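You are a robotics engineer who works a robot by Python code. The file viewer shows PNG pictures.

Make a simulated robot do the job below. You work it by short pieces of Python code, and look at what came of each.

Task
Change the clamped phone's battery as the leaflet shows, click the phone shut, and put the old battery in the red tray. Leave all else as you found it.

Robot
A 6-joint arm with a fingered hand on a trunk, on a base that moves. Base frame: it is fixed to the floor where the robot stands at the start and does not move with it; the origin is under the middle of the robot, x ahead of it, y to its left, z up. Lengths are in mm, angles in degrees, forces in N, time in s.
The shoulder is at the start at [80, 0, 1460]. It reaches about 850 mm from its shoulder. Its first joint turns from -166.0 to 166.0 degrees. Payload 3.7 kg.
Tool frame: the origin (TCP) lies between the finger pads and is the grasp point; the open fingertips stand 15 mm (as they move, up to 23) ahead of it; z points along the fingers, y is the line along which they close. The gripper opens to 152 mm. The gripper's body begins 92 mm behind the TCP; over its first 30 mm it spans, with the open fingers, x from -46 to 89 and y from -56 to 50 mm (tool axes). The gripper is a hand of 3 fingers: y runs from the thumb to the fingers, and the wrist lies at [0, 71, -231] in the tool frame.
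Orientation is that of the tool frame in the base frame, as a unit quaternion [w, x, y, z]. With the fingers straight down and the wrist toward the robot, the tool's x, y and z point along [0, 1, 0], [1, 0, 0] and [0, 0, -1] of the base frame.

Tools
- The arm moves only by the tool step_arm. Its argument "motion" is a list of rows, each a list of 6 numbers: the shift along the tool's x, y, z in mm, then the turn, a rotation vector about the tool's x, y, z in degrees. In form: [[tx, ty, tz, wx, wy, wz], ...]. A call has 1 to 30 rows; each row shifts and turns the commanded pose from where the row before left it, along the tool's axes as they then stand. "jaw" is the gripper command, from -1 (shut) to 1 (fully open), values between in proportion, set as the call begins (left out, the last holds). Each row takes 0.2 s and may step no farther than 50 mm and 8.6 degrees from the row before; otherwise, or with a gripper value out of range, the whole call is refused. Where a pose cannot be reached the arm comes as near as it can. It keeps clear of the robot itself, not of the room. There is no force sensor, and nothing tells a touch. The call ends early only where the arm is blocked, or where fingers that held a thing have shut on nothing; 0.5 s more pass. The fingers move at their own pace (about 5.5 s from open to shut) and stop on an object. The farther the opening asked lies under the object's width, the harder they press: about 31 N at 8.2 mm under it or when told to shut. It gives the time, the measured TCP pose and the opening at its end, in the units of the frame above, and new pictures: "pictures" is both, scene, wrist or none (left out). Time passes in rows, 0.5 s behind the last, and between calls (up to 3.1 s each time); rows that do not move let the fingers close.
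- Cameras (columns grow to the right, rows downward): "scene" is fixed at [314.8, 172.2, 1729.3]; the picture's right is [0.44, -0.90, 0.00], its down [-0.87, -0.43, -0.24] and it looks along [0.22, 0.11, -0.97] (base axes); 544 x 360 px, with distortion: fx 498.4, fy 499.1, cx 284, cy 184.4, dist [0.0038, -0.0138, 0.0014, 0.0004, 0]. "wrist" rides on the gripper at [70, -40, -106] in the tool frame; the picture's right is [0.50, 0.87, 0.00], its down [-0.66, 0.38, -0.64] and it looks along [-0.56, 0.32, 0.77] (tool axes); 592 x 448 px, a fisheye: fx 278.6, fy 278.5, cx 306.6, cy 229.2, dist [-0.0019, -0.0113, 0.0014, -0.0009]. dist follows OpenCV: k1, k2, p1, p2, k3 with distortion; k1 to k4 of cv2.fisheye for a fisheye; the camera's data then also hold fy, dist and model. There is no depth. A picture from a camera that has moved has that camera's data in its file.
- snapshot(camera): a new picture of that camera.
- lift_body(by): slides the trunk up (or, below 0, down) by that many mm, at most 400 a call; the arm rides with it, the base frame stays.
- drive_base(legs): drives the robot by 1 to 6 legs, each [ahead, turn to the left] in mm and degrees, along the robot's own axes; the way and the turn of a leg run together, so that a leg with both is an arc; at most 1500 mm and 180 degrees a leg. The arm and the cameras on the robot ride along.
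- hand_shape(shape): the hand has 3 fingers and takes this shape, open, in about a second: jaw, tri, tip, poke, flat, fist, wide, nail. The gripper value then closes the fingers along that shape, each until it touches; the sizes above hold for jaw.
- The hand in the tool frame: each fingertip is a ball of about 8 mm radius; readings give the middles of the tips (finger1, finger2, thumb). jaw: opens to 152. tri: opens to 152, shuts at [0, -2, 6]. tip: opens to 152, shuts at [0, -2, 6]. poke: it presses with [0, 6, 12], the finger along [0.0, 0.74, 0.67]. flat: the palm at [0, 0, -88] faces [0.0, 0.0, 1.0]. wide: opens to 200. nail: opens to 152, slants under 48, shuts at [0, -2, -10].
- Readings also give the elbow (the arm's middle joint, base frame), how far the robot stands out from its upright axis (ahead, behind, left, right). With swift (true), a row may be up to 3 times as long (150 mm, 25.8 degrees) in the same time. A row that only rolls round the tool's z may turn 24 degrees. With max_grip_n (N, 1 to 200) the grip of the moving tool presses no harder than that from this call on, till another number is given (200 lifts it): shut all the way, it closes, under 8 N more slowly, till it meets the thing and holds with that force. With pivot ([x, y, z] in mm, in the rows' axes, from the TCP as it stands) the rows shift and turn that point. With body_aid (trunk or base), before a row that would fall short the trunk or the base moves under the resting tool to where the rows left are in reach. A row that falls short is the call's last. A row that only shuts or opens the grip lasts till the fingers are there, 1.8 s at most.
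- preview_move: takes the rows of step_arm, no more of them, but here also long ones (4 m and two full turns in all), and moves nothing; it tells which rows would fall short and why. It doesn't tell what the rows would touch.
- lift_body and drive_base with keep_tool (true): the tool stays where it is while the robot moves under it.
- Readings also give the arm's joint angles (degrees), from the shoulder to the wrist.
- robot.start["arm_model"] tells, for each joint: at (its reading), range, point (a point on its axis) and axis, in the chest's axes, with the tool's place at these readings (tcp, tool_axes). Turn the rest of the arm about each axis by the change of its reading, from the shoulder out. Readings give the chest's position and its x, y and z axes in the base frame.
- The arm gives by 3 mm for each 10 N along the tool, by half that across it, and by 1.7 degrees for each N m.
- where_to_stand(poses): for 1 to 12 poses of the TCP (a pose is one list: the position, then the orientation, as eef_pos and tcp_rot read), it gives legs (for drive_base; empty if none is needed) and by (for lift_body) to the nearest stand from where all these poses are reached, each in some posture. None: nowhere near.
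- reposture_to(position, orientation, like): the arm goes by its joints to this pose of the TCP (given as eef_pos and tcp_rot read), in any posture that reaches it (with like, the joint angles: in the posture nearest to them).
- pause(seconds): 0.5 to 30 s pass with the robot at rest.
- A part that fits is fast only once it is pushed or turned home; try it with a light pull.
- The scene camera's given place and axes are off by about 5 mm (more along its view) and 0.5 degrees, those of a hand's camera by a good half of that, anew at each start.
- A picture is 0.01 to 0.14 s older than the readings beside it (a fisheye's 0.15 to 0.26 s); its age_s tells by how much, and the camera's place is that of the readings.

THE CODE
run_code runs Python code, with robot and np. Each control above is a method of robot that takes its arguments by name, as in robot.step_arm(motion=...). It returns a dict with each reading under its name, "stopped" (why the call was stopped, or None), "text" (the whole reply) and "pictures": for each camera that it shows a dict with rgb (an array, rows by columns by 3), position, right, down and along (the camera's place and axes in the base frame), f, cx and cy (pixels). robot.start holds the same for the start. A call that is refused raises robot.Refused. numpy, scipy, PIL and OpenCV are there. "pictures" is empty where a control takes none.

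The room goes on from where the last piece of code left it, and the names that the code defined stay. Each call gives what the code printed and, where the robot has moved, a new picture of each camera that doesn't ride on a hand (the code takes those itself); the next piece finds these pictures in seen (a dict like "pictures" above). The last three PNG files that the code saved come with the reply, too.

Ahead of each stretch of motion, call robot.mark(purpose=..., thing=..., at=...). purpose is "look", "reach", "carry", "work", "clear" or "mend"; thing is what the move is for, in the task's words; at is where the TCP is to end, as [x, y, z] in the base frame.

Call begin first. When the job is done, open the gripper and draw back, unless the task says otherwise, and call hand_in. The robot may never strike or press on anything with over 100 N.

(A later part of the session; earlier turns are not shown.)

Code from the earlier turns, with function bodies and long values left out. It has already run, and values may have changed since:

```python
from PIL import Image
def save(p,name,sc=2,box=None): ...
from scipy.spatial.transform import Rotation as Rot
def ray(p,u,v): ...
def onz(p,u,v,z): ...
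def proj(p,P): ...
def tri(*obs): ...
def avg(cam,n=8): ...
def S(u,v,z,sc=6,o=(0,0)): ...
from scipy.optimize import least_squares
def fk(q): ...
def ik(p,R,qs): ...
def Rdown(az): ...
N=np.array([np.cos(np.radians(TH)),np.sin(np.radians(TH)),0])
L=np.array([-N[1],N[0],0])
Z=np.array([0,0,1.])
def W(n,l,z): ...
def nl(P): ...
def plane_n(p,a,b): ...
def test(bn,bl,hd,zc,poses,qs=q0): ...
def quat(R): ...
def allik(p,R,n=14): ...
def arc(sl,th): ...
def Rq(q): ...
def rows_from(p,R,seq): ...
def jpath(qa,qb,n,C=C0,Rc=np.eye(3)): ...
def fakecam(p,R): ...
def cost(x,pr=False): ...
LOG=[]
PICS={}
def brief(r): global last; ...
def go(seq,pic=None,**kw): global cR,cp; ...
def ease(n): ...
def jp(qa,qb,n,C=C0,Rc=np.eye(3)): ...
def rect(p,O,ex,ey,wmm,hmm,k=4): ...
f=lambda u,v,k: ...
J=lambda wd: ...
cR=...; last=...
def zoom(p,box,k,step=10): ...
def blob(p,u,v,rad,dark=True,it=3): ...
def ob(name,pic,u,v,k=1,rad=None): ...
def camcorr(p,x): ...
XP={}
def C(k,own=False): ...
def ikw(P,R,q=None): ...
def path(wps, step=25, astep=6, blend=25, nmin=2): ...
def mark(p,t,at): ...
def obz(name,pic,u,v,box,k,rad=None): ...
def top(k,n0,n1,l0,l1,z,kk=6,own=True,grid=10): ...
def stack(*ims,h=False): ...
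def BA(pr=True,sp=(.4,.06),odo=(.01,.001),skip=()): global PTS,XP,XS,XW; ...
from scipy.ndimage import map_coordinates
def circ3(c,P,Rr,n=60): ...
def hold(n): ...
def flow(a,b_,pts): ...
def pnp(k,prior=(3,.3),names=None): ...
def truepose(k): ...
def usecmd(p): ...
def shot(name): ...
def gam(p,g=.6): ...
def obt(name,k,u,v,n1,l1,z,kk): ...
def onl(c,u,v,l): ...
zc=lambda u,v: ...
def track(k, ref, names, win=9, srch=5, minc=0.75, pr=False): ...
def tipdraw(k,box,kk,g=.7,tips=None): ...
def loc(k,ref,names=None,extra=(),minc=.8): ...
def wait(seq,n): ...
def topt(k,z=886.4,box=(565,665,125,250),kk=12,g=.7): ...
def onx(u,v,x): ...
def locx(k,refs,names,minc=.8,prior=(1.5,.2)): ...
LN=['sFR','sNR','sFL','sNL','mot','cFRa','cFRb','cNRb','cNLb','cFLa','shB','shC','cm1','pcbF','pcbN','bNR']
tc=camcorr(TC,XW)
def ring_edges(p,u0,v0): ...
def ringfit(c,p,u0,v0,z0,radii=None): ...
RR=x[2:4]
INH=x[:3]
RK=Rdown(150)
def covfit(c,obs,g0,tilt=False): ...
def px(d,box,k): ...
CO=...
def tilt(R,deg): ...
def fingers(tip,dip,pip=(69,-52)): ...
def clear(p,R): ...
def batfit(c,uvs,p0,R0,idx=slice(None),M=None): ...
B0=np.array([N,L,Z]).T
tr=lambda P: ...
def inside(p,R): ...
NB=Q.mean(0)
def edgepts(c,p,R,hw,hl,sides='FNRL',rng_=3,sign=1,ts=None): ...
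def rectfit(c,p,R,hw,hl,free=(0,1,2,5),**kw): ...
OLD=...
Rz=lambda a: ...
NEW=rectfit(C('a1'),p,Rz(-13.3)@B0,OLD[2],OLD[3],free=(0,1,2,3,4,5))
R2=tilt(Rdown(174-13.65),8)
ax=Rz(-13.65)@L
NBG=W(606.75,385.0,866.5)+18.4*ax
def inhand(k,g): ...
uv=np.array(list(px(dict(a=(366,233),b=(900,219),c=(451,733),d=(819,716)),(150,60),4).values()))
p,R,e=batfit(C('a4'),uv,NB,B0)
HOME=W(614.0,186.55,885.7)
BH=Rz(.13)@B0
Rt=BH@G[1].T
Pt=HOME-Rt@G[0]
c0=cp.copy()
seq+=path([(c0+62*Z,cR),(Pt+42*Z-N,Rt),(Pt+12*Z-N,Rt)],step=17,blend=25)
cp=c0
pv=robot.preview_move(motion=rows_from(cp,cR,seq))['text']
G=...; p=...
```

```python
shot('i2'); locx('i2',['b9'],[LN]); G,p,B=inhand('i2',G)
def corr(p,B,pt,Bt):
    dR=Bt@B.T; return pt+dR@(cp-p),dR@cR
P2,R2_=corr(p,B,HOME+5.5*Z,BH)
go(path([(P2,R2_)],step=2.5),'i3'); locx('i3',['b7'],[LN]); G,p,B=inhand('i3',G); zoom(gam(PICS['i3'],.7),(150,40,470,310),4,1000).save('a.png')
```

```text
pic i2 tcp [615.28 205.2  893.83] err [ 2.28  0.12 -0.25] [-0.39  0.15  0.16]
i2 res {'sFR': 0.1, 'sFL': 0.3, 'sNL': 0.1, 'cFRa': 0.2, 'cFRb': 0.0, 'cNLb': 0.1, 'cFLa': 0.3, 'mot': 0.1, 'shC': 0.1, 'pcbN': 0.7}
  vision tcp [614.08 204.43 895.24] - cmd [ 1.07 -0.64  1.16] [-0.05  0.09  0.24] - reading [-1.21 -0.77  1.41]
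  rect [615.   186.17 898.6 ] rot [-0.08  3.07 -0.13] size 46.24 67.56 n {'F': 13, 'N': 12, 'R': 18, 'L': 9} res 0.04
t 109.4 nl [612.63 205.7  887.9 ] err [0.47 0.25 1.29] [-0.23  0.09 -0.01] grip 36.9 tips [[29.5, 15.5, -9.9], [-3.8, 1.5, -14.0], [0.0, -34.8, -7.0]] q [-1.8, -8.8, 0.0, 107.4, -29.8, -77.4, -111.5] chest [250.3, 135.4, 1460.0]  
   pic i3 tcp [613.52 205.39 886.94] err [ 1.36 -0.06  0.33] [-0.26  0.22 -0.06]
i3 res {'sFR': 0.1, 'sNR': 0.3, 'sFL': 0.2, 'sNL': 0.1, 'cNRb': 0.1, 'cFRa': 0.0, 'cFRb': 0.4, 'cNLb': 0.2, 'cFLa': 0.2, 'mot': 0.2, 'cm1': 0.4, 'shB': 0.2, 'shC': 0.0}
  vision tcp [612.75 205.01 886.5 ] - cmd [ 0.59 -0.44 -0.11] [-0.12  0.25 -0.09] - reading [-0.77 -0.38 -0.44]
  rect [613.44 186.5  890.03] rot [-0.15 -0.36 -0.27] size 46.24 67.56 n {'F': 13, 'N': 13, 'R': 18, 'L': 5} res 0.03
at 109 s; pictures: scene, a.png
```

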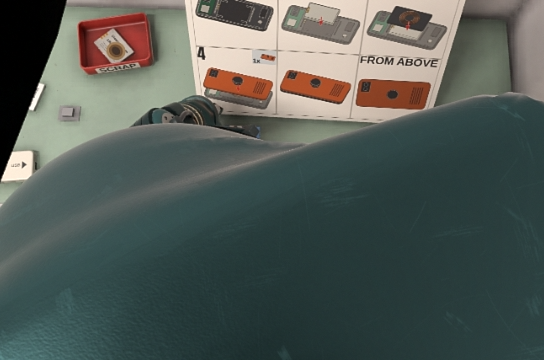

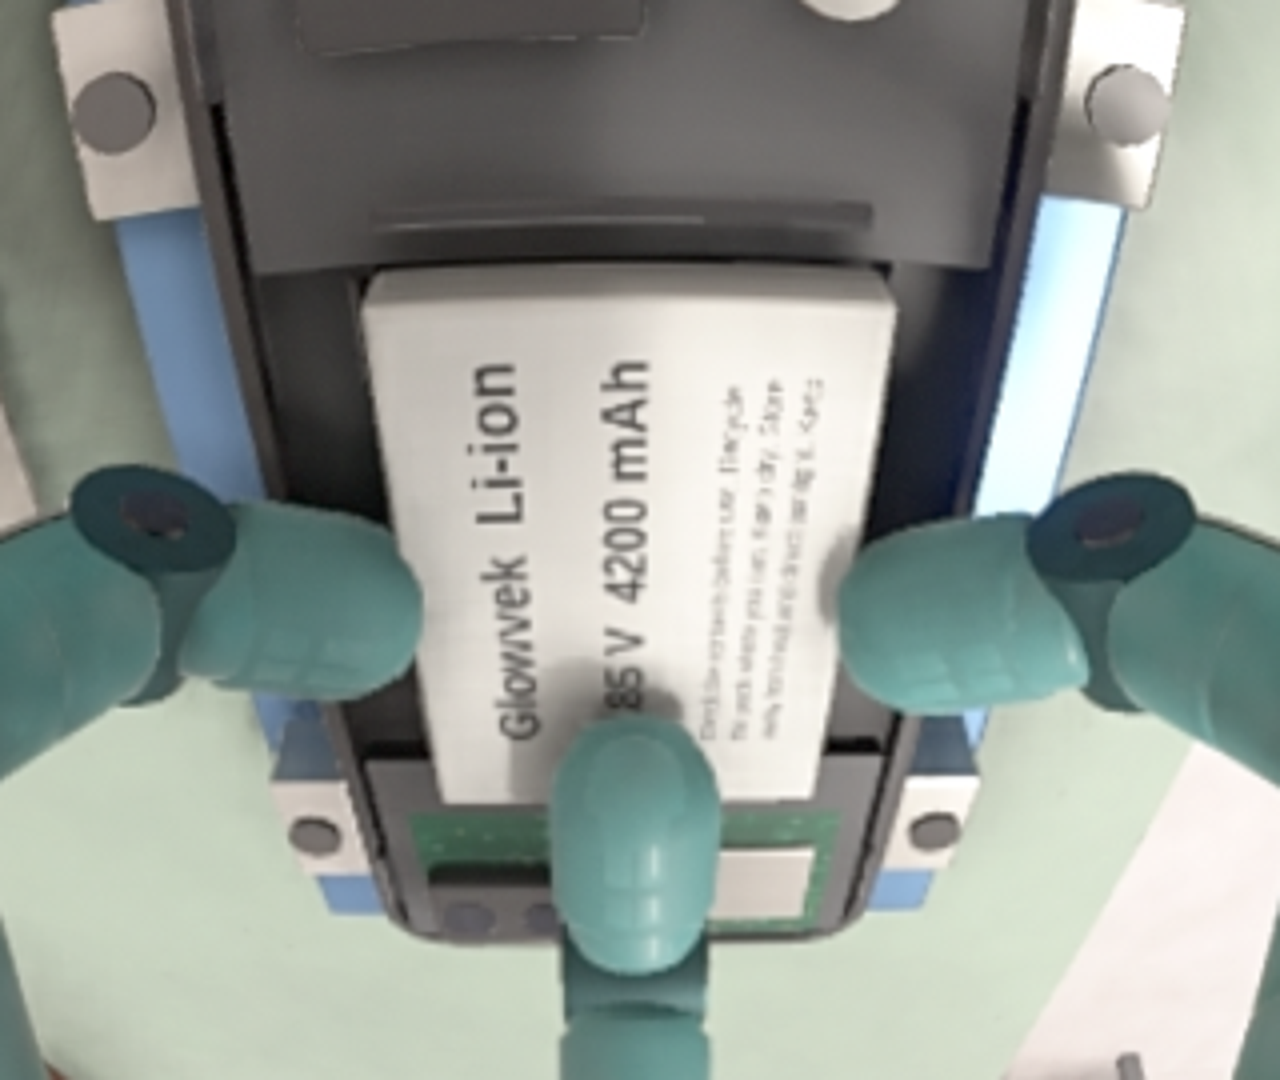

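```python
P2,R2_=corr(p,B,HOME+4.2*Z-.1*N,Rz(.05)@B0)
go([(P2,R2_),(P2-1.5*Z,R2_),(P2-3.2*Z,R2_),(P2-5*Z,R2_)],'i4'); locx('i4',['b7'],[LN]); G,p,B=inhand('i4',G); zoom(gam(PICS['i4'],.7),(150,40,470,310),4,1000).save('a.png')
for k in ('b6','b7'): rectfit(C(k,True),HOME,B0,23.12,33.78,free=(0,1,2,3,4,5))
```

```text
t 110.7 nl [613.77 205.31 884.4 ] err [ 1.27 -0.19  2.86] [-0.06  0.17  0.12] grip 36.8 tips [[28.5, 17.8, -9.2], [-2.9, 1.8, -12.8], [0.0, -33.3, -7.5]] q [-1.2, -8.7, 0.0, 106.6, -29.0, -76.5, -112.2] chest [247.8, 133.9, 1459.7]  
   pic i4 tcp [612.27 204.54 883.9 ] err [-0.24 -0.96  2.35] [0.03 0.24 0.19]
i4 res {'sFR': 0.1, 'sNR': 0.1, 'sFL': 0.1, 'sNL': 0.0, 'cNRb': 0.1, 'cFRa': 0.1, 'cFRb': 0.3, 'cNLb': 0.3, 'cFLa': 0.1, 'mot': 0.2, 'cm1': 0.1, 'shB': 0.0, 'shC': 0.1, 'pcbF': 0.5, 'pcbN': 0.3}
  vision tcp [612.93 204.53 883.03] - cmd [ 0.43 -0.97  1.48] [0.15 0.05 0.12] - reading [ 0.67 -0.01 -0.87]
  rect [613.65 186.17 886.34] rot [-0.23 -0.98  0.37] size 46.24 67.56 n {'F': 13, 'N': 13, 'R': 18, 'L': 9} res 0.03
  rect [613.62 186.68 885.84] rot [-0.1  -0.14  0.08] size 46.24 67.56 n {'F': 15, 'N': 15, 'R': 18, 'L': 10} res 0.05
  rect [613.4  186.67 886.33] rot [-0.08 -0.95  0.11] size 46.24 67.56 n {'F': 13, 'N': 14, 'R': 18, 'L': 8} res 0.06
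at 111 s; pictures: scene, a.png
```

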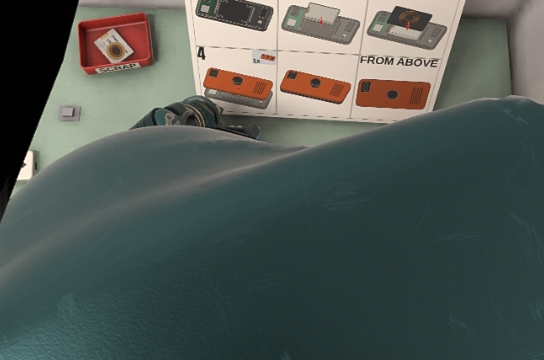

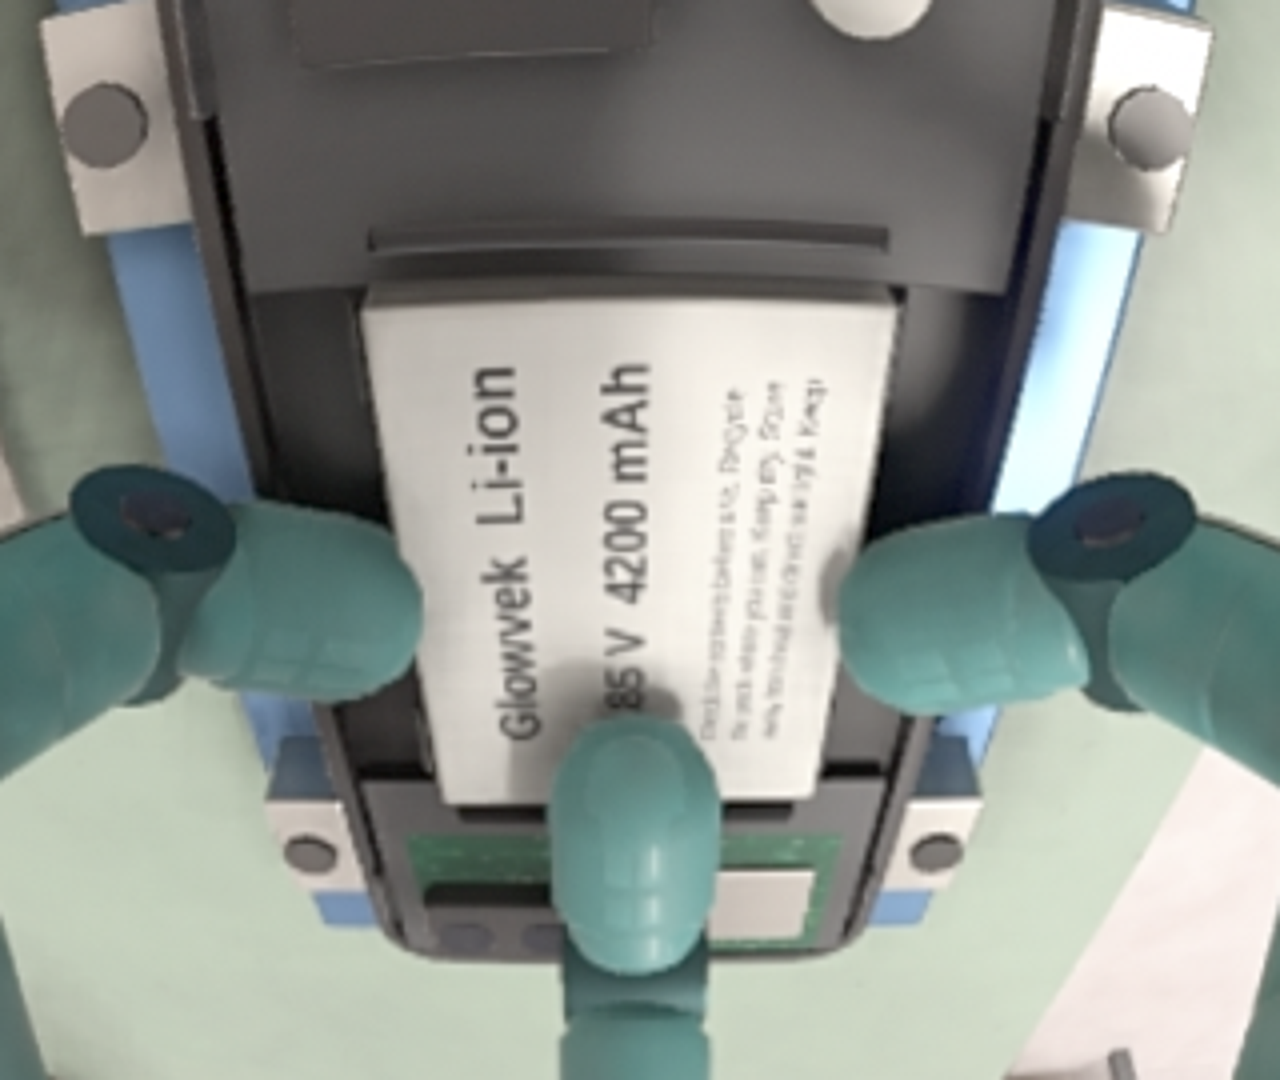

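```python
mark('clear','new battery',cp+30*Z)
c0=cp.copy()
go([(c0+z*Z,cR) for z in (1,1.5,1.5,2,2.5,3)],'i5',jaw=J(58)); locx('i5',['b6'],[LN]); G,p,B=inhand('i5',(cR.T@(HOME-cp),cR.T@B0)); zoom(gam(PICS['i5'],.7),(150,40,470,310),3,1000).save('a.png')
```

```text
t 112.4 nl [615.28 206.49 895.  ] err [ 2.78  0.99 10.46] [-0.5   0.38  0.3 ] grip 63.2 tips [[30.9, 17.8, 4.6], [-32.3, 17.9, -3.3], [0.1, -38.2, -1.0]] q [-1.2, -7.7, 0.0, 108.0, -28.9, -78.9, -113.8] chest [249.3, 133.5, 1459.5]  
   pic i5 tcp [616.9  207.46 895.23] err [ 4.4   1.95 10.69] [-0.49  0.31  0.24]
i5 res {'cNRb': 0.5, 'mot': 0.4}
  vision tcp [614.76 205.59 893.03] - cmd [2.26 0.08 8.49] [0.05 0.06 0.08] - reading [-2.14 -1.87 -2.2 ]
  rect [630.41 190.2  946.2 ] rot [-20.43  24.75   0.76] size 46.24 67.56 n {'F': 0, 'N': 0, 'R': 1, 'L': 0} res 0.0
at 112 s; pictures: scene, a.png
```

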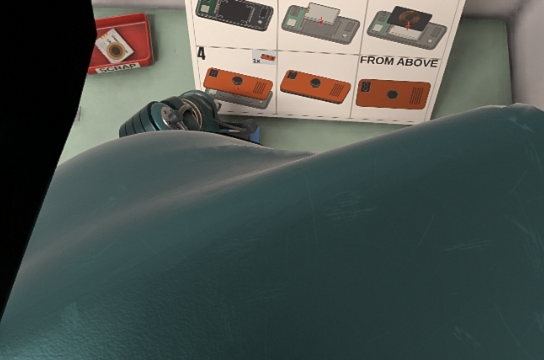

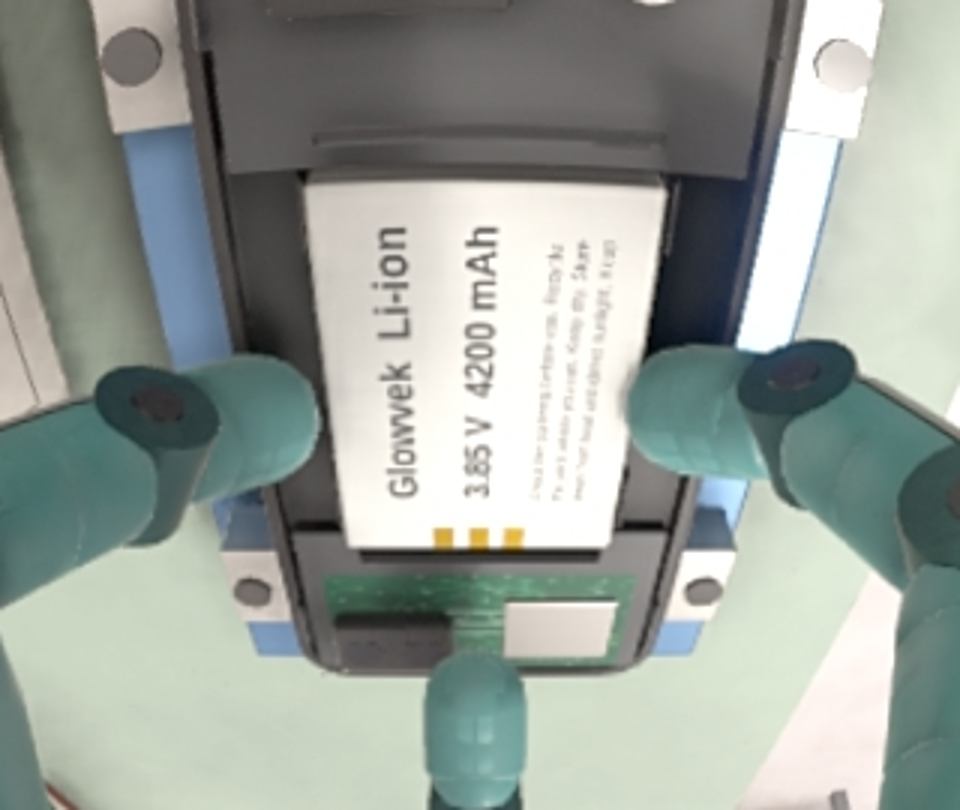

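```python
print(nl(cp), cR)
print(last['text'] if last else None)
```

```text
[612.5  205.5  884.54] [[-0.1  -0.99 -0.07]
 [-0.99  0.09  0.14]
 [-0.13  0.08 -0.99]]
time: 112.4
eef_pos: [478.1, 438.9, 895.0]
tcp_rot: [0.017, -0.672, 0.737, 0.072]
grip_width: 63.2
shape: nail
fingertips: [[30.9, 17.8, 4.6], [-32.3, 17.9, -3.3], [0.1, -38.2, -1.0]]
joint angles: [-1.2, -7.7, 0.0, 108.0, -28.9, -78.9, -113.8]
elbow: [287.2, 193.2, 1117.7]
joints allow a turn about the tool's z of: [60.0, -40.0]
trunk travel left (down, up): [-820.0, 20.0]
robot x, y, heading: [252.8, 136.6, 57.2]
stands out: [429.0, 268.0, 304.0, 304.0]
chest position: [249.3, 133.5, 1459.5]
chest axes: [[0.5442, 0.839, 0.0015], [-0.839, 0.5442, 0.0001], [-0.0008, -0.0013, 1.0]]
at 112 s; pictures: none, as the robot has not moved
```

```python
tgt=W(612.5,203,922)
mark('clear','new battery',tgt)
seq=path([(W(612.5,205.5,903),cR),(tgt,Rdown(174))],step=5,blend=5)
r=go(seq,pic='j1')
gam(PICS['j1'],.7)
Image.fromarray(gam(PICS['j1'],.7)['rgb']).resize((1184,896),Image.BICUBIC).save('a.png')
```

```text
t 114.3 nl [613.94 203.48 923.8 ] err [1.44 0.48 1.8 ] [-0.14  0.07  0.09] grip 58.1 tips [[31.7, 19.0, -2.4], [-32.3, 17.9, -3.3], [-0.1, -36.8, -2.8]] q [-7.6, -4.9, 0.0, 110.8, -37.3, -90.2, -114.9] chest [249.9, 134.9, 1460.6]  
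   pic j1 tcp [612.43 204.24 923.4 ] err [-0.07  1.24  1.4 ] [-0.    0.    0.07]
at 114 s; pictures: scene, a.png
```

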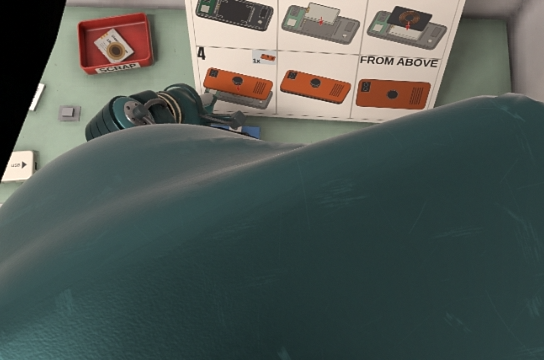

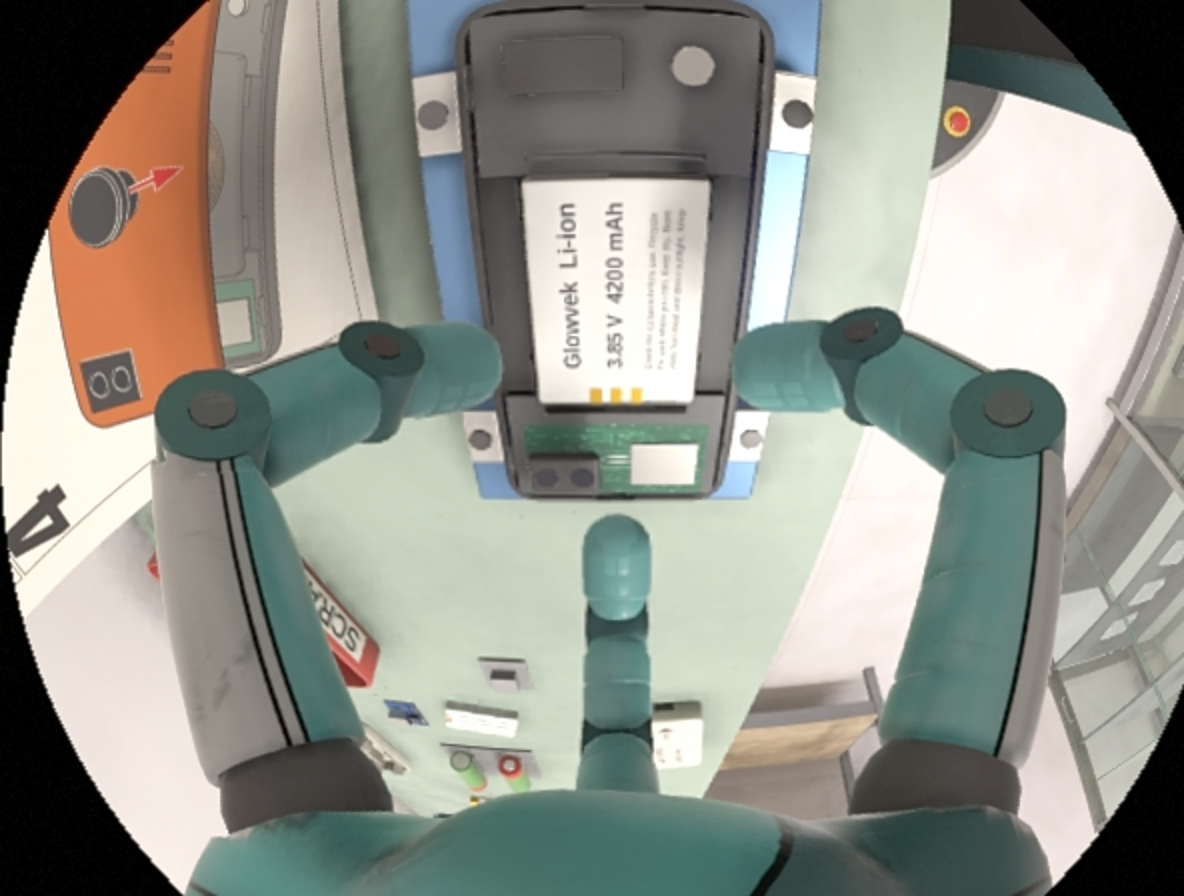

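```python
print(list(PICS.keys()))
locx('j1',['b1'],[LN])
p,R,a,b=rectfit(C('j1',True),HOME,B0,23.12,33.78,free=(0,1,2,3,4,5))
p,R,a,b=rectfit(C('j1',True),HOME,B0,23.12,33.78,free=(0,1,2,5))
p,R,a,b=rectfit(C('b1',True),HOME,B0,23.12,33.78,free=(0,1,2,3,4,5))
print(nl(truepose('j1')[0]), nl(truepose('b1')[0]))
stack([top('j1',570,660,130,260,885.7,7),top('b1',570,660,130,260,885.7,7)]).save('a.png')
```

```text
['leaf', 'p1', 'w0', 'sc', 'p2', 'p3', 'p4', 'p5', 'c1', 'c2', 'c3', 'o1', 'o2', 'o3', 'o4', 'o5', 'o6', 'o7', 'o8', 'o9', 'e1', 'e2', 'e3', 'e4', 'e5', 'e6', 'n0', 'n1', 'n2', 'n3', 'n4', 'n5', 'n6', 'k1', 'k2', 'k3', 'k4', 'k5', 'b1', 'b2', 'b3', 'b4', 'b5', 'b6', 'b7', 'b8', 'b9', 't1', 't2', 't3', 't4', 't5', 't6', 't7', 'a1', 'a2', 'a3', 'a4', 'i1', 'i2', 'i3', 'i4', 'i5', 'j1']
j1 res {'sFR': 0.3, 'sFL': 0.1, 'sNL': 0.2, 'cNRb': 0.8, 'cFRa': 0.3, 'cFRb': 0.3, 'cNLb': 0.4, 'mot': 0.3, 'cm1': 0.3, 'shB': 0.3, 'shC': 0.1, 'pcbF': 0.7, 'pcbN': 0.2}
  vision tcp [613.7  203.75 920.86] - cmd [ 1.2   0.75 -1.14] [ 0.67 -0.04  0.05] - reading [ 1.27 -0.49 -2.54]
  rect [613.69 186.8  885.98] rot [-0.67 -0.94  0.19] size 46.24 67.56 n {'F': 18, 'N': 18, 'R': 18, 'L': 10} res 0.05
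  rect [613.75 186.87 885.74] rot [0.   0.   0.21] size 46.24 67.56 n {'F': 18, 'N': 18, 'R': 18, 'L': 10} res 0.06
  rect [613.98 186.64 885.51] rot [-0.01 -0.34  0.09] size 46.24 67.56 n {'F': 18, 'N': 18, 'R': 18, 'L': 10} res 0.03
[613.7  203.75 920.86] [612.9  191.35 909.94]
Traceback (most recent call last):
  File "code84", line 7, in <module>
    stack([top('j1',570,660,130,260,885.7,7),top('b1',570,660,130,260,885.7,7)]).save('a.png')
    ~~~~~^^^^^^^^^^^^^^^^^^^^^^^^^^^^^^^^^^^^^^^^^^^^^^^^^^^^^^^^^^^^^^^^^^^^^^^
  File "code17", line 16, in stack
    a=[np.array(i) for i in ims]; return Image.fromarray(np.concatenate(a,1 if h else 0))
                                         ~~~~~~~~~~~~~~~^^^^^^^^^^^^^^^^^^^^^^^^^^^^^^^^^
TypeError: Cannot handle this data type: (1, 1, 910, 3), |u1
at 114 s; pictures: none, as the robot has not moved
```

```python
stack(top('j1',570,660,130,260,885.7,6),top('b1',570,660,130,260,885.7,6)).save('a.png')
big=lambda k,s=2: Image.fromarray(gam(PICS[k],.7)['rgb']).resize((592*s,448*s),Image.BICUBIC)
stack(big('k4'),big('k5')).save('b.png')
stack(big('n4'),big('n5')).save('c.png')
```

```text
at 114 s; pictures: a.png, b.png, c.png
```

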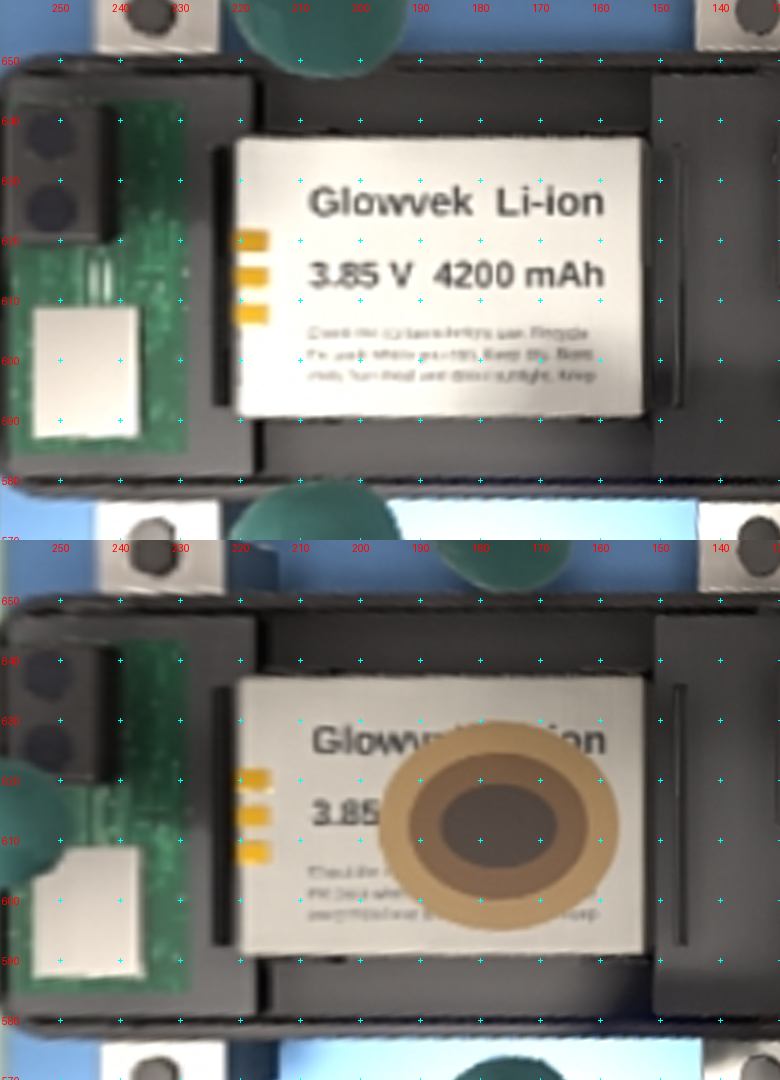

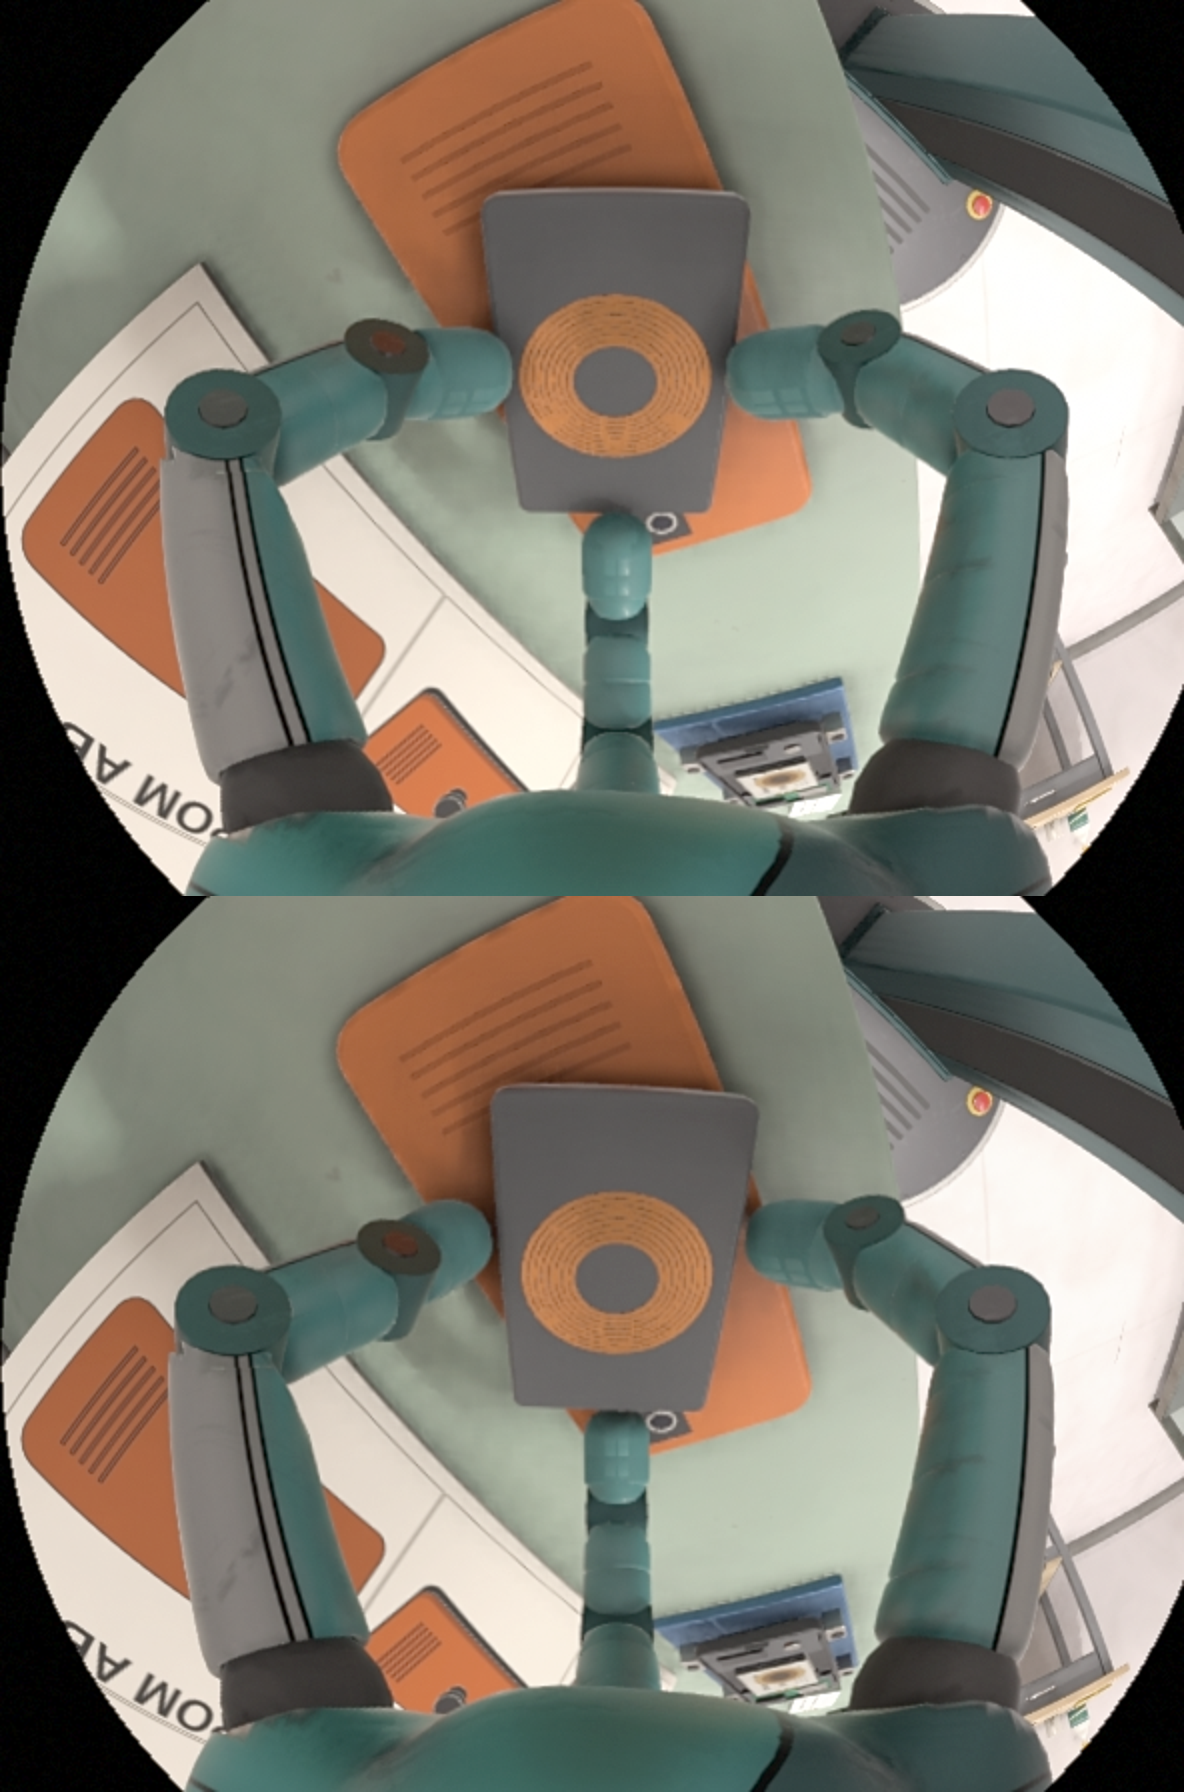

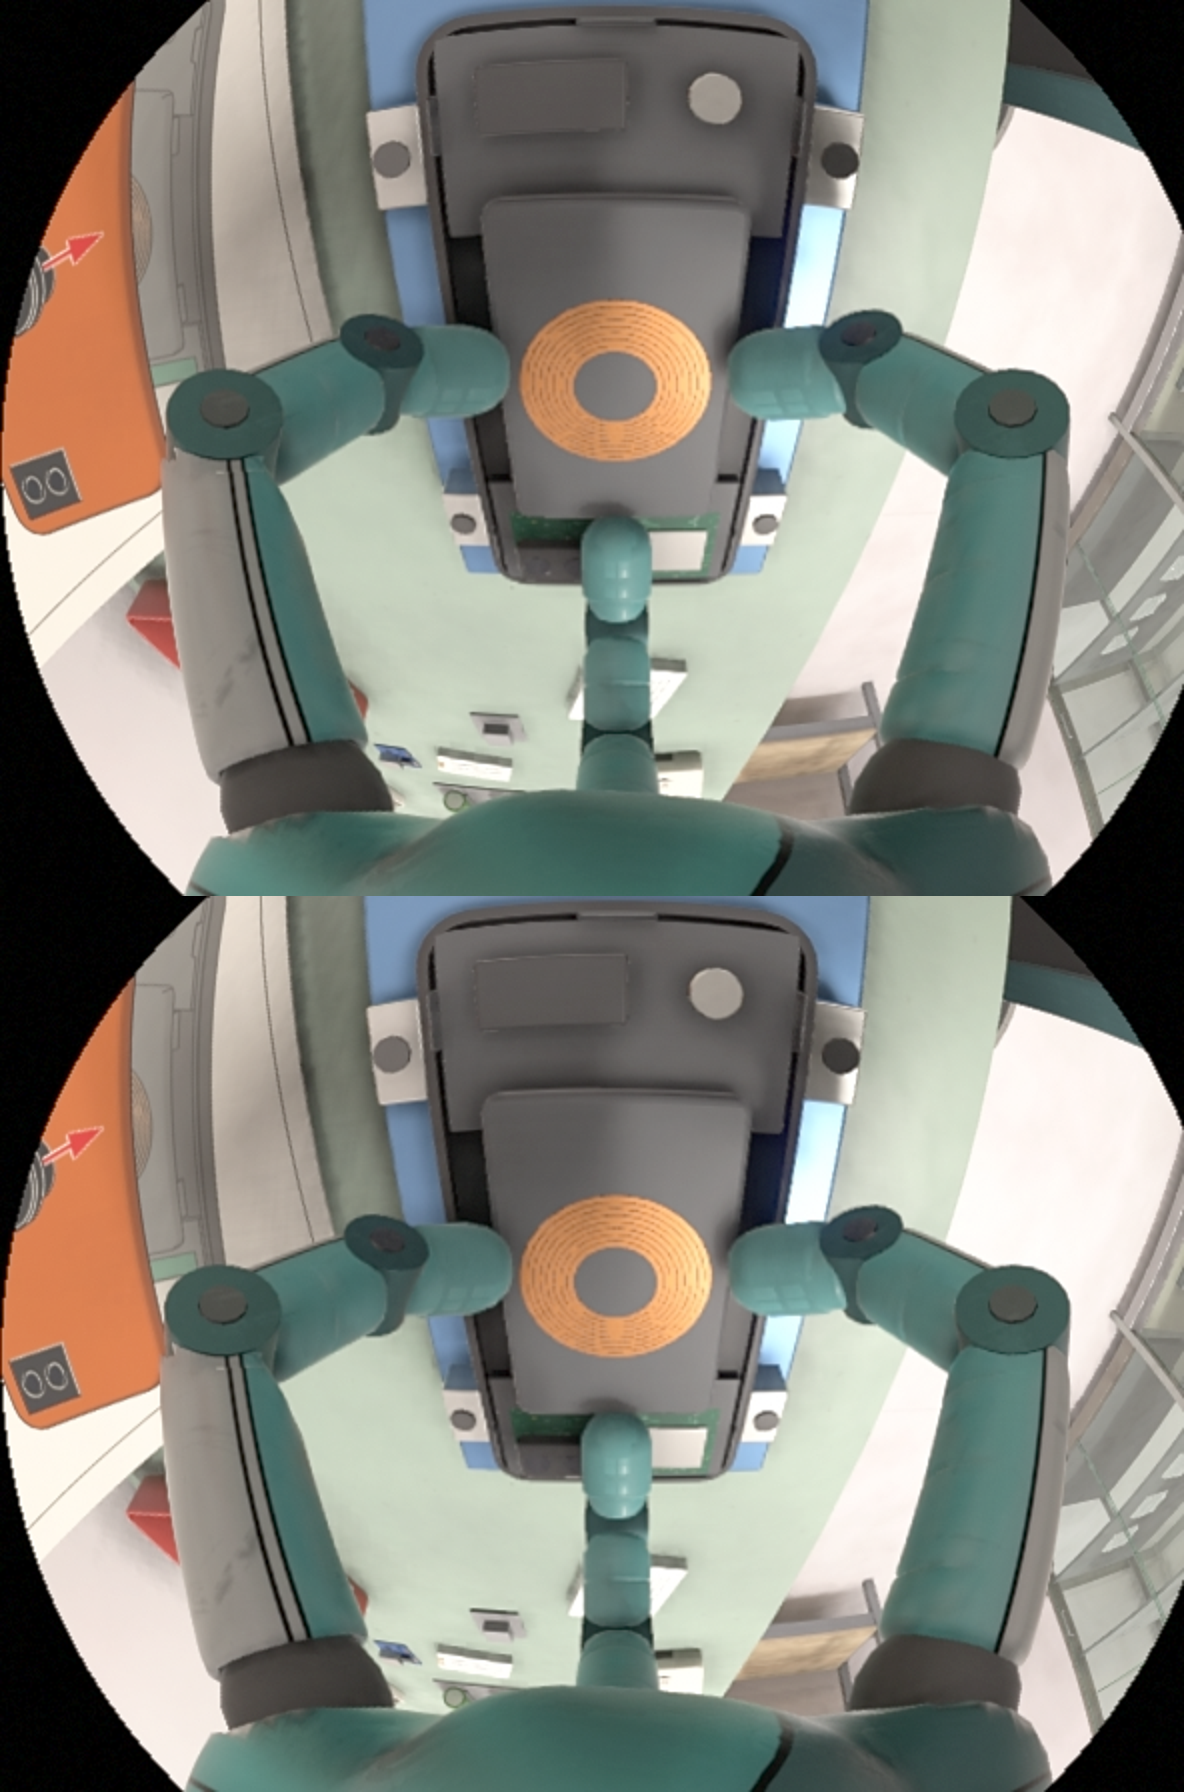

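```python
for r in LOG:
    print(r['time'], nl(np.array(r['eef_pos'])), r['grip_width'], r['fingertips'], r.get('shape'))
print(RR, INH, nl(CO))
```

```text
4.4 [ 601.35 -112.95 1105.3 ] 151.7 [[73.2, 42.2, 5.7], [-72.8, 42.0, 6.1], [-0.3, -83.7, 6.1]] jaw
8.1 [ 269.69 -199.21 1013.9 ] 90.9 [[45.3, 26.8, 5.8], [-45.7, 26.8, 6.1], [0.6, -54.8, 6.9]] jaw
12.8 [613.11 185.13 939.3 ] 55.3 [[30.5, 18.2, 5.8], [-30.8, 18.7, 5.3], [0.3, -36.2, 5.9]] jaw
14.2 [614.47 187.7  907.8 ] 41.4 [[23.9, 14.0, 6.2], [-23.9, 14.0, 5.5], [0.0, -28.7, 5.4]] jaw
15.7 [616.73 186.15 906.7 ] 19.5 [[15.9, 9.6, 6.5], [-14.2, 8.5, 6.1], [-0.5, -15.6, 6.1]] jaw
17.2 [614.05 188.98 921.7 ] 19.6 [[15.9, 9.6, 6.5], [-14.2, 8.5, 6.1], [-0.1, -15.5, 4.7]] jaw
21.3 [ 589.23 -135.25  885.6 ] 19.6 [[15.9, 9.6, 6.5], [-14.2, 8.5, 6.1], [-0.5, -15.6, 6.0]] jaw
22.2 [ 590.26 -134.4   883.2 ] 19.9 [[15.7, 8.6, 5.0], [-14.2, 8.7, 5.3], [0.2, -16.3, 5.0]] jaw
23.8 [ 590.83 -134.11  880.4 ] 41.0 [[14.8, 9.0, 1.2], [-15.0, 9.6, 0.1], [-0.5, -21.1, 2.8]] jaw
27.3 [614.17 188.27 937.9 ] 102.6 [[52.4, 29.7, 5.9], [-51.7, 29.9, 6.8], [0.3, -60.2, 6.2]] jaw
29.0 [604.54 187.52 898.3 ] 84.1 [[44.2, 24.8, 6.3], [-42.4, 24.6, 6.5], [0.1, -50.6, 5.7]] jaw
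29.7 [604.59 187.39 898.2 ] 84.1 [[44.2, 24.8, 6.3], [-42.4, 24.6, 6.5], [0.1, -50.6, 5.7]] jaw
31.2 [603.89 188.03 898.1 ] 73.6 [[41.8, 24.0, 5.7], [-41.4, 24.9, 6.4], [-0.2, -42.8, 6.9]] jaw
32.5 [603.79 188.3  899.  ] 63.9 [[36.3, 21.5, 5.9], [-35.5, 21.1, 5.2], [0.4, -35.3, 5.0]] jaw
33.6 [602.91 187.81 899.2 ] 76.1 [[40.0, 23.6, 6.4], [-38.8, 22.5, 6.0], [0.1, -46.7, 5.9]] jaw
35.1 [601.63 187.39 897.5 ] 66.9 [[34.7, 19.6, 5.3], [-32.6, 19.3, 5.0], [-0.2, -43.0, 5.5]] jaw
35.5 [601.72 187.58 897.6 ] 66.5 [[34.7, 19.6, 5.3], [-34.8, 19.1, 5.8], [-0.2, -43.0, 5.5]] jaw
37.1 [602.74 187.67 906.  ] 67.4 [[35.7, 20.8, 5.8], [-36.2, 21.2, 5.7], [0.2, -41.6, 6.5]] jaw
39.8 [585.52 186.36 903.4 ] 98.9 [[49.8, 29.1, 5.8], [-50.7, 28.6, 5.9], [0.4, -57.7, 5.6]] jaw
40.9 [585.64 187.62 898.5 ] 98.5 [[49.8, 29.1, 5.8], [-50.7, 28.6, 5.9], [0.4, -57.7, 5.6]] jaw
42.1 [582.62 186.23 899.1 ] 103.6 [[52.1, 29.6, 6.6], [-52.0, 30.3, 6.1], [-0.3, -60.7, 5.7]] jaw
43.4 [578.62 186.59 898.5 ] 104.1 [[52.1, 29.6, 6.6], [-52.0, 30.3, 6.1], [0.2, -62.3, 6.7]] jaw
44.6 [586.34 185.99 898.  ] 98.8 [[50.5, 28.6, 6.1], [-50.2, 28.6, 5.9], [-0.1, -56.3, 5.4]] jaw
45.6 [588.07 187.41 899.5 ] 84.8 [[39.3, 23.6, 5.5], [-46.2, 26.6, 6.3], [-0.3, -51.8, 5.8]] jaw
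47.3 [585.7  186.28 906.8 ] 89.5 [[46.2, 27.0, 5.8], [-46.2, 26.6, 6.3], [-0.4, -52.7, 5.2]] jaw
48.9 [615.04 199.81 914.3 ] 89.5 [[46.2, 27.0, 5.8], [-46.2, 26.6, 6.3], [-0.4, -52.7, 5.2]] jaw
49.8 [614.87 199.67 914.4 ] 144.6 [[71.6, 41.9, 6.2], [-72.2, 41.9, 5.5], [-0.3, -83.5, 6.9]] nail
52.3 [614.87 199.67 914.4 ] 67.6 [[35.9, 21.3, 3.2], [-36.5, 20.8, 3.2], [0.4, -43.1, 3.2]] nail
53.4 [614.37 198.8  900.2 ] 62.4 [[26.8, 15.2, -1.0], [-26.4, 15.3, -0.4], [0.1, -31.6, -1.5]] nail
54.5 [613.96 198.11 891.1 ] 60.1 [[33.9, 18.8, -0.5], [-34.3, 18.6, -1.3], [0.0, -38.9, -0.2]] nail
55.6 [613.93 197.79 889.3 ] 54.6 [[31.3, 18.1, -5.1], [-29.8, 17.2, -5.6], [0.0, -35.2, -3.4]] nail
56.3 [612.64 197.6  888.9 ] 54.7 [[31.3, 18.1, -5.1], [-29.6, 17.6, -6.2], [0.0, -35.2, -3.4]] nail
58.1 [611.79 197.43 896.6 ] 55.4 [[31.3, 18.1, -5.1], [-29.4, 17.4, -5.4], [0.0, -35.2, -3.4]] nail
61.4 [609.05  30.96 873.2 ] 55.2 [[31.3, 18.1, -5.1], [-29.0, 16.8, -6.2], [0.0, -35.2, -3.4]] nail
62.5 [608.91  31.89 867.5 ] 55.3 [[31.3, 18.4, -4.3], [-29.2, 17.7, -4.8], [0.0, -35.2, -3.4]] nail
65.6 [ 596.68 -123.68  895.1 ] 55.0 [[31.5, 17.7, -5.3], [-28.3, 17.5, -6.1], [0.0, -35.2, -3.4]] nail
66.9 [ 596.44 -126.43  886.7 ] 55.0 [[31.5, 17.7, -5.3], [-28.3, 17.5, -6.1], [0.0, -35.2, -3.4]] nail
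68.4 [ 596.62 -126.28  886.7 ] 67.8 [[35.7, 20.7, 3.0], [-36.4, 21.0, 3.3], [-0.4, -42.6, 3.1]] nail
73.3 [614.39 190.47 910.1 ] 78.4 [[41.4, 24.0, 5.6], [-41.1, 23.9, 4.9], [-0.6, -47.7, 5.6]] nail
75.1 [613.82 206.16 893.4 ] 54.9 [[29.3, 17.2, -5.2], [-28.0, 16.3, -4.9], [0.5, -34.7, -5.0]] nail
76.3 [613.47 206.1  886.7 ] 54.6 [[31.1, 17.9, -5.0], [-29.7, 17.5, -5.1], [0.2, -36.5, -4.2]] nail
77.7 [613.9  206.34 885.8 ] 41.8 [[29.6, 17.3, -7.9], [-16.1, 8.9, -10.4], [0.4, -34.9, -5.9]] nail
79.4 [613.08 204.74 897.5 ] 28.8 [[17.2, 9.8, -9.9], [-4.1, 2.4, -10.2], [-0.3, -32.3, -9.3]] nail
80.7 [613.08 204.74 897.4 ] 53.9 [[30.6, 18.1, -4.3], [-30.9, 18.5, -4.2], [0.1, -36.1, -5.2]] nail
82.0 [614.52 205.52 887.1 ] 56.0 [[31.5, 17.7, -5.2], [-30.9, 18.5, -4.2], [0.7, -35.4, -4.4]] nail
84.7 [613.27 206.4  885.6 ] 36.8 [[28.9, 17.0, -7.5], [-1.3, 1.5, -15.2], [0.6, -34.1, -8.1]] nail
86.6 [613.05 205.41 896.5 ] 36.8 [[28.9, 17.0, -7.5], [-1.3, 1.5, -15.2], [0.6, -34.1, -8.1]] nail
90.6 [844.86 395.89 928.7 ] 36.5 [[29.3, 16.9, -9.1], [0.5, -1.0, -17.2], [0.6, -34.1, -8.1]] nail
92.4 [844.32 389.02 891.3 ] 36.6 [[29.3, 16.9, -9.1], [0.4, -0.6, -14.8], [0.6, -34.1, -8.1]] nail
94.1 [843.69 390.06 890.3 ] 64.8 [[36.9, 20.6, 4.3], [-34.2, 19.9, 0.0], [-0.5, -39.6, 0.1]] nail
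95.5 [844.   390.25 890.2 ] 38.4 [[22.9, 14.0, -11.5], [-23.1, 12.3, -11.2], [-0.2, -30.2, -8.5]] nail
96.8 [838.94 389.22 933.4 ] 41.0 [[24.9, 14.6, -10.5], [-24.7, 14.9, -9.6], [-0.2, -29.6, -10.6]] nail
100.1 [613.64 401.96 878.2 ] 57.6 [[32.2, 17.8, -3.1], [-32.3, 18.8, -3.3], [0.0, -37.0, -3.1]] nail
101.1 [611.76 403.13 869.5 ] 57.6 [[32.2, 17.8, -3.1], [-32.3, 18.8, -3.3], [0.0, -37.0, -3.1]] nail
104.0 [611.14 402.97 864.9 ] 36.5 [[29.8, 16.6, -8.9], [0.2, -1.0, -16.2], [-0.9, -32.6, -8.3]] nail
108.2 [615.78 204.41 894.6 ] 36.9 [[29.5, 15.5, -9.9], [-3.8, 1.5, -14.0], [0.0, -34.8, -7.0]] nail
109.4 [612.63 205.7  887.9 ] 36.9 [[29.5, 15.5, -9.9], [-3.8, 1.5, -14.0], [0.0, -34.8, -7.0]] nail
110.7 [613.77 205.31 884.4 ] 36.8 [[28.5, 17.8, -9.2], [-2.9, 1.8, -12.8], [0.0, -33.3, -7.5]] nail
112.4 [615.28 206.49 895.  ] 63.2 [[30.9, 17.8, 4.6], [-32.3, 17.9, -3.3], [0.1, -38.2, -1.0]] nail
114.3 [613.94 203.48 923.8 ] 58.1 [[31.7, 19.0, -2.4], [-32.3, 17.9, -3.3], [-0.1, -36.8, -2.8]] nail
[ 9.24 21.28] [10.56 -6.57  0.53] [ 595.06 -126.69  885.99]
at 114 s; pictures: none, as the robot has not moved
```

```python
for k in ['n3','n4','n5','n6','k1','k2','k3','k4','k5']:
    print(k, ringfit(tc,PICS[k],307,190,0,RR), nl(PICS[k]['cp']) if 'cp' in PICS[k] else '')
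print(PICS['k5'].keys())
RP=Rdown(147.3)
ring_w=CO+RK@np.array([10.9,-6.3,-0.3]); print(nl(ring_w))
PG=ring_w-RP@INH; print(nl(PG))
seq=path([(W(603,20,922),Rdown(158)),(PG+Z*30,RP),(PG+Z*16,RP)],step=22,blend=25)
print(len(seq)); print(robot.preview_move(motion=rows_from(cp,cR,seq))['text'])
```

```text
n3 (array([10.35, -6.15,  2.53,  0.  , -0.  ]), np.float64(0.041170793483039425)) [612.5 197.2 890.5]
n4 (array([ 9.63, -6.02,  0.12,  0.  , -0.  ]), np.float64(0.04566344953330059)) [612.6 196.6 888. ]
n5 (array([ 9.88, -6.07, -0.17,  0.  ,  0.  ]), np.float64(0.04445332005907776)) [612.6 196.6 884. ]
n6 (array([10.63, -6.64,  0.16,  0.02,  0.  ]), np.float64(0.05121961843859335)) [612.6 196.6 896. ]
k1 (array([10.52, -6.58,  0.29,  0.01,  0.01]), np.float64(0.044960265987091574)) [608.   30.  872.5]
k2 (array([10.56, -6.57,  0.53,  0.01,  0.  ]), np.float64(0.045246147472738585)) [608.  30. 866.]
k3 (array([10.7 , -6.71,  0.07,  0.02,  0.01]), np.float64(0.07164749627598077)) [ 594.88 -124.78  895.43]
k4 (array([10.69, -6.69,  0.04,  0.02,  0.01]), np.float64(0.07524903695505003)) [ 595.06 -126.69  885.99]
k5 (array([10.88, -6.3 , -0.33,  0.02, -0.  ]), np.float64(0.06355496645358905)) [ 595.06 -126.69  885.99]
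dict_keys(['position', 'right', 'down', 'along', 'f', 'cx', 'cy', 'fy', 'dist', 'model', 'age_s', 'rgb', 'R', 'tcp', 'tips', 'cp', 'cR', 'rd'])
[ 589.94 -138.2   886.29]
[ 595.16 -126.91  886.82]
16
every row is in reach
fingertips at the last pose, as now bent (base frame): [[564.0, 110.0, 908.0], [599.0, 163.0, 908.0], [628.0, 107.0, 908.0]]
at 114 s; pictures: scene
```

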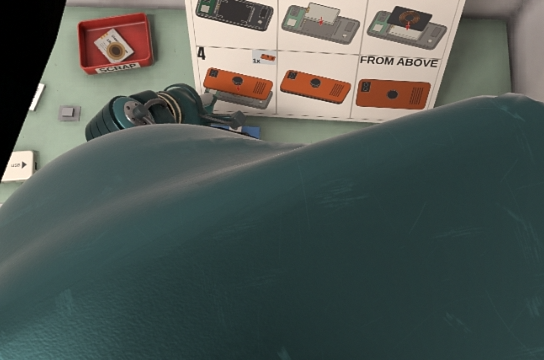

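```python
mark('reach','coil plate',PG)
r=go(seq,pic='q1',jaw=J(61.2))
x,res=ringfit(tc,PICS['q1'],307,203,16,RR); print(x,res)
big('q1').save('a.png')
```

```text
t 117.9 nl [ 595.64 -127.49  906.1 ] err [ 0.48 -0.58  3.28] [-0.12  0.1   0.19] grip 59.6 tips [[33.8, 19.9, -0.7], [-33.7, 18.7, -2.4], [0.2, -39.1, -1.0]] q [65.8, -8.6, 0.0, 110.4, -16.7, -65.3, -154.3] chest [249.9, 134.7, 1460.7]  
   pic q1 tcp [ 596.16 -127.36  904.95] err [ 1.   -0.45  2.13] [-0.03  0.19  0.19]
[ 25.84  -7.57 -27.48  -2.04  -0.46] 0.9776360381261053
at 118 s; pictures: scene, a.png
```

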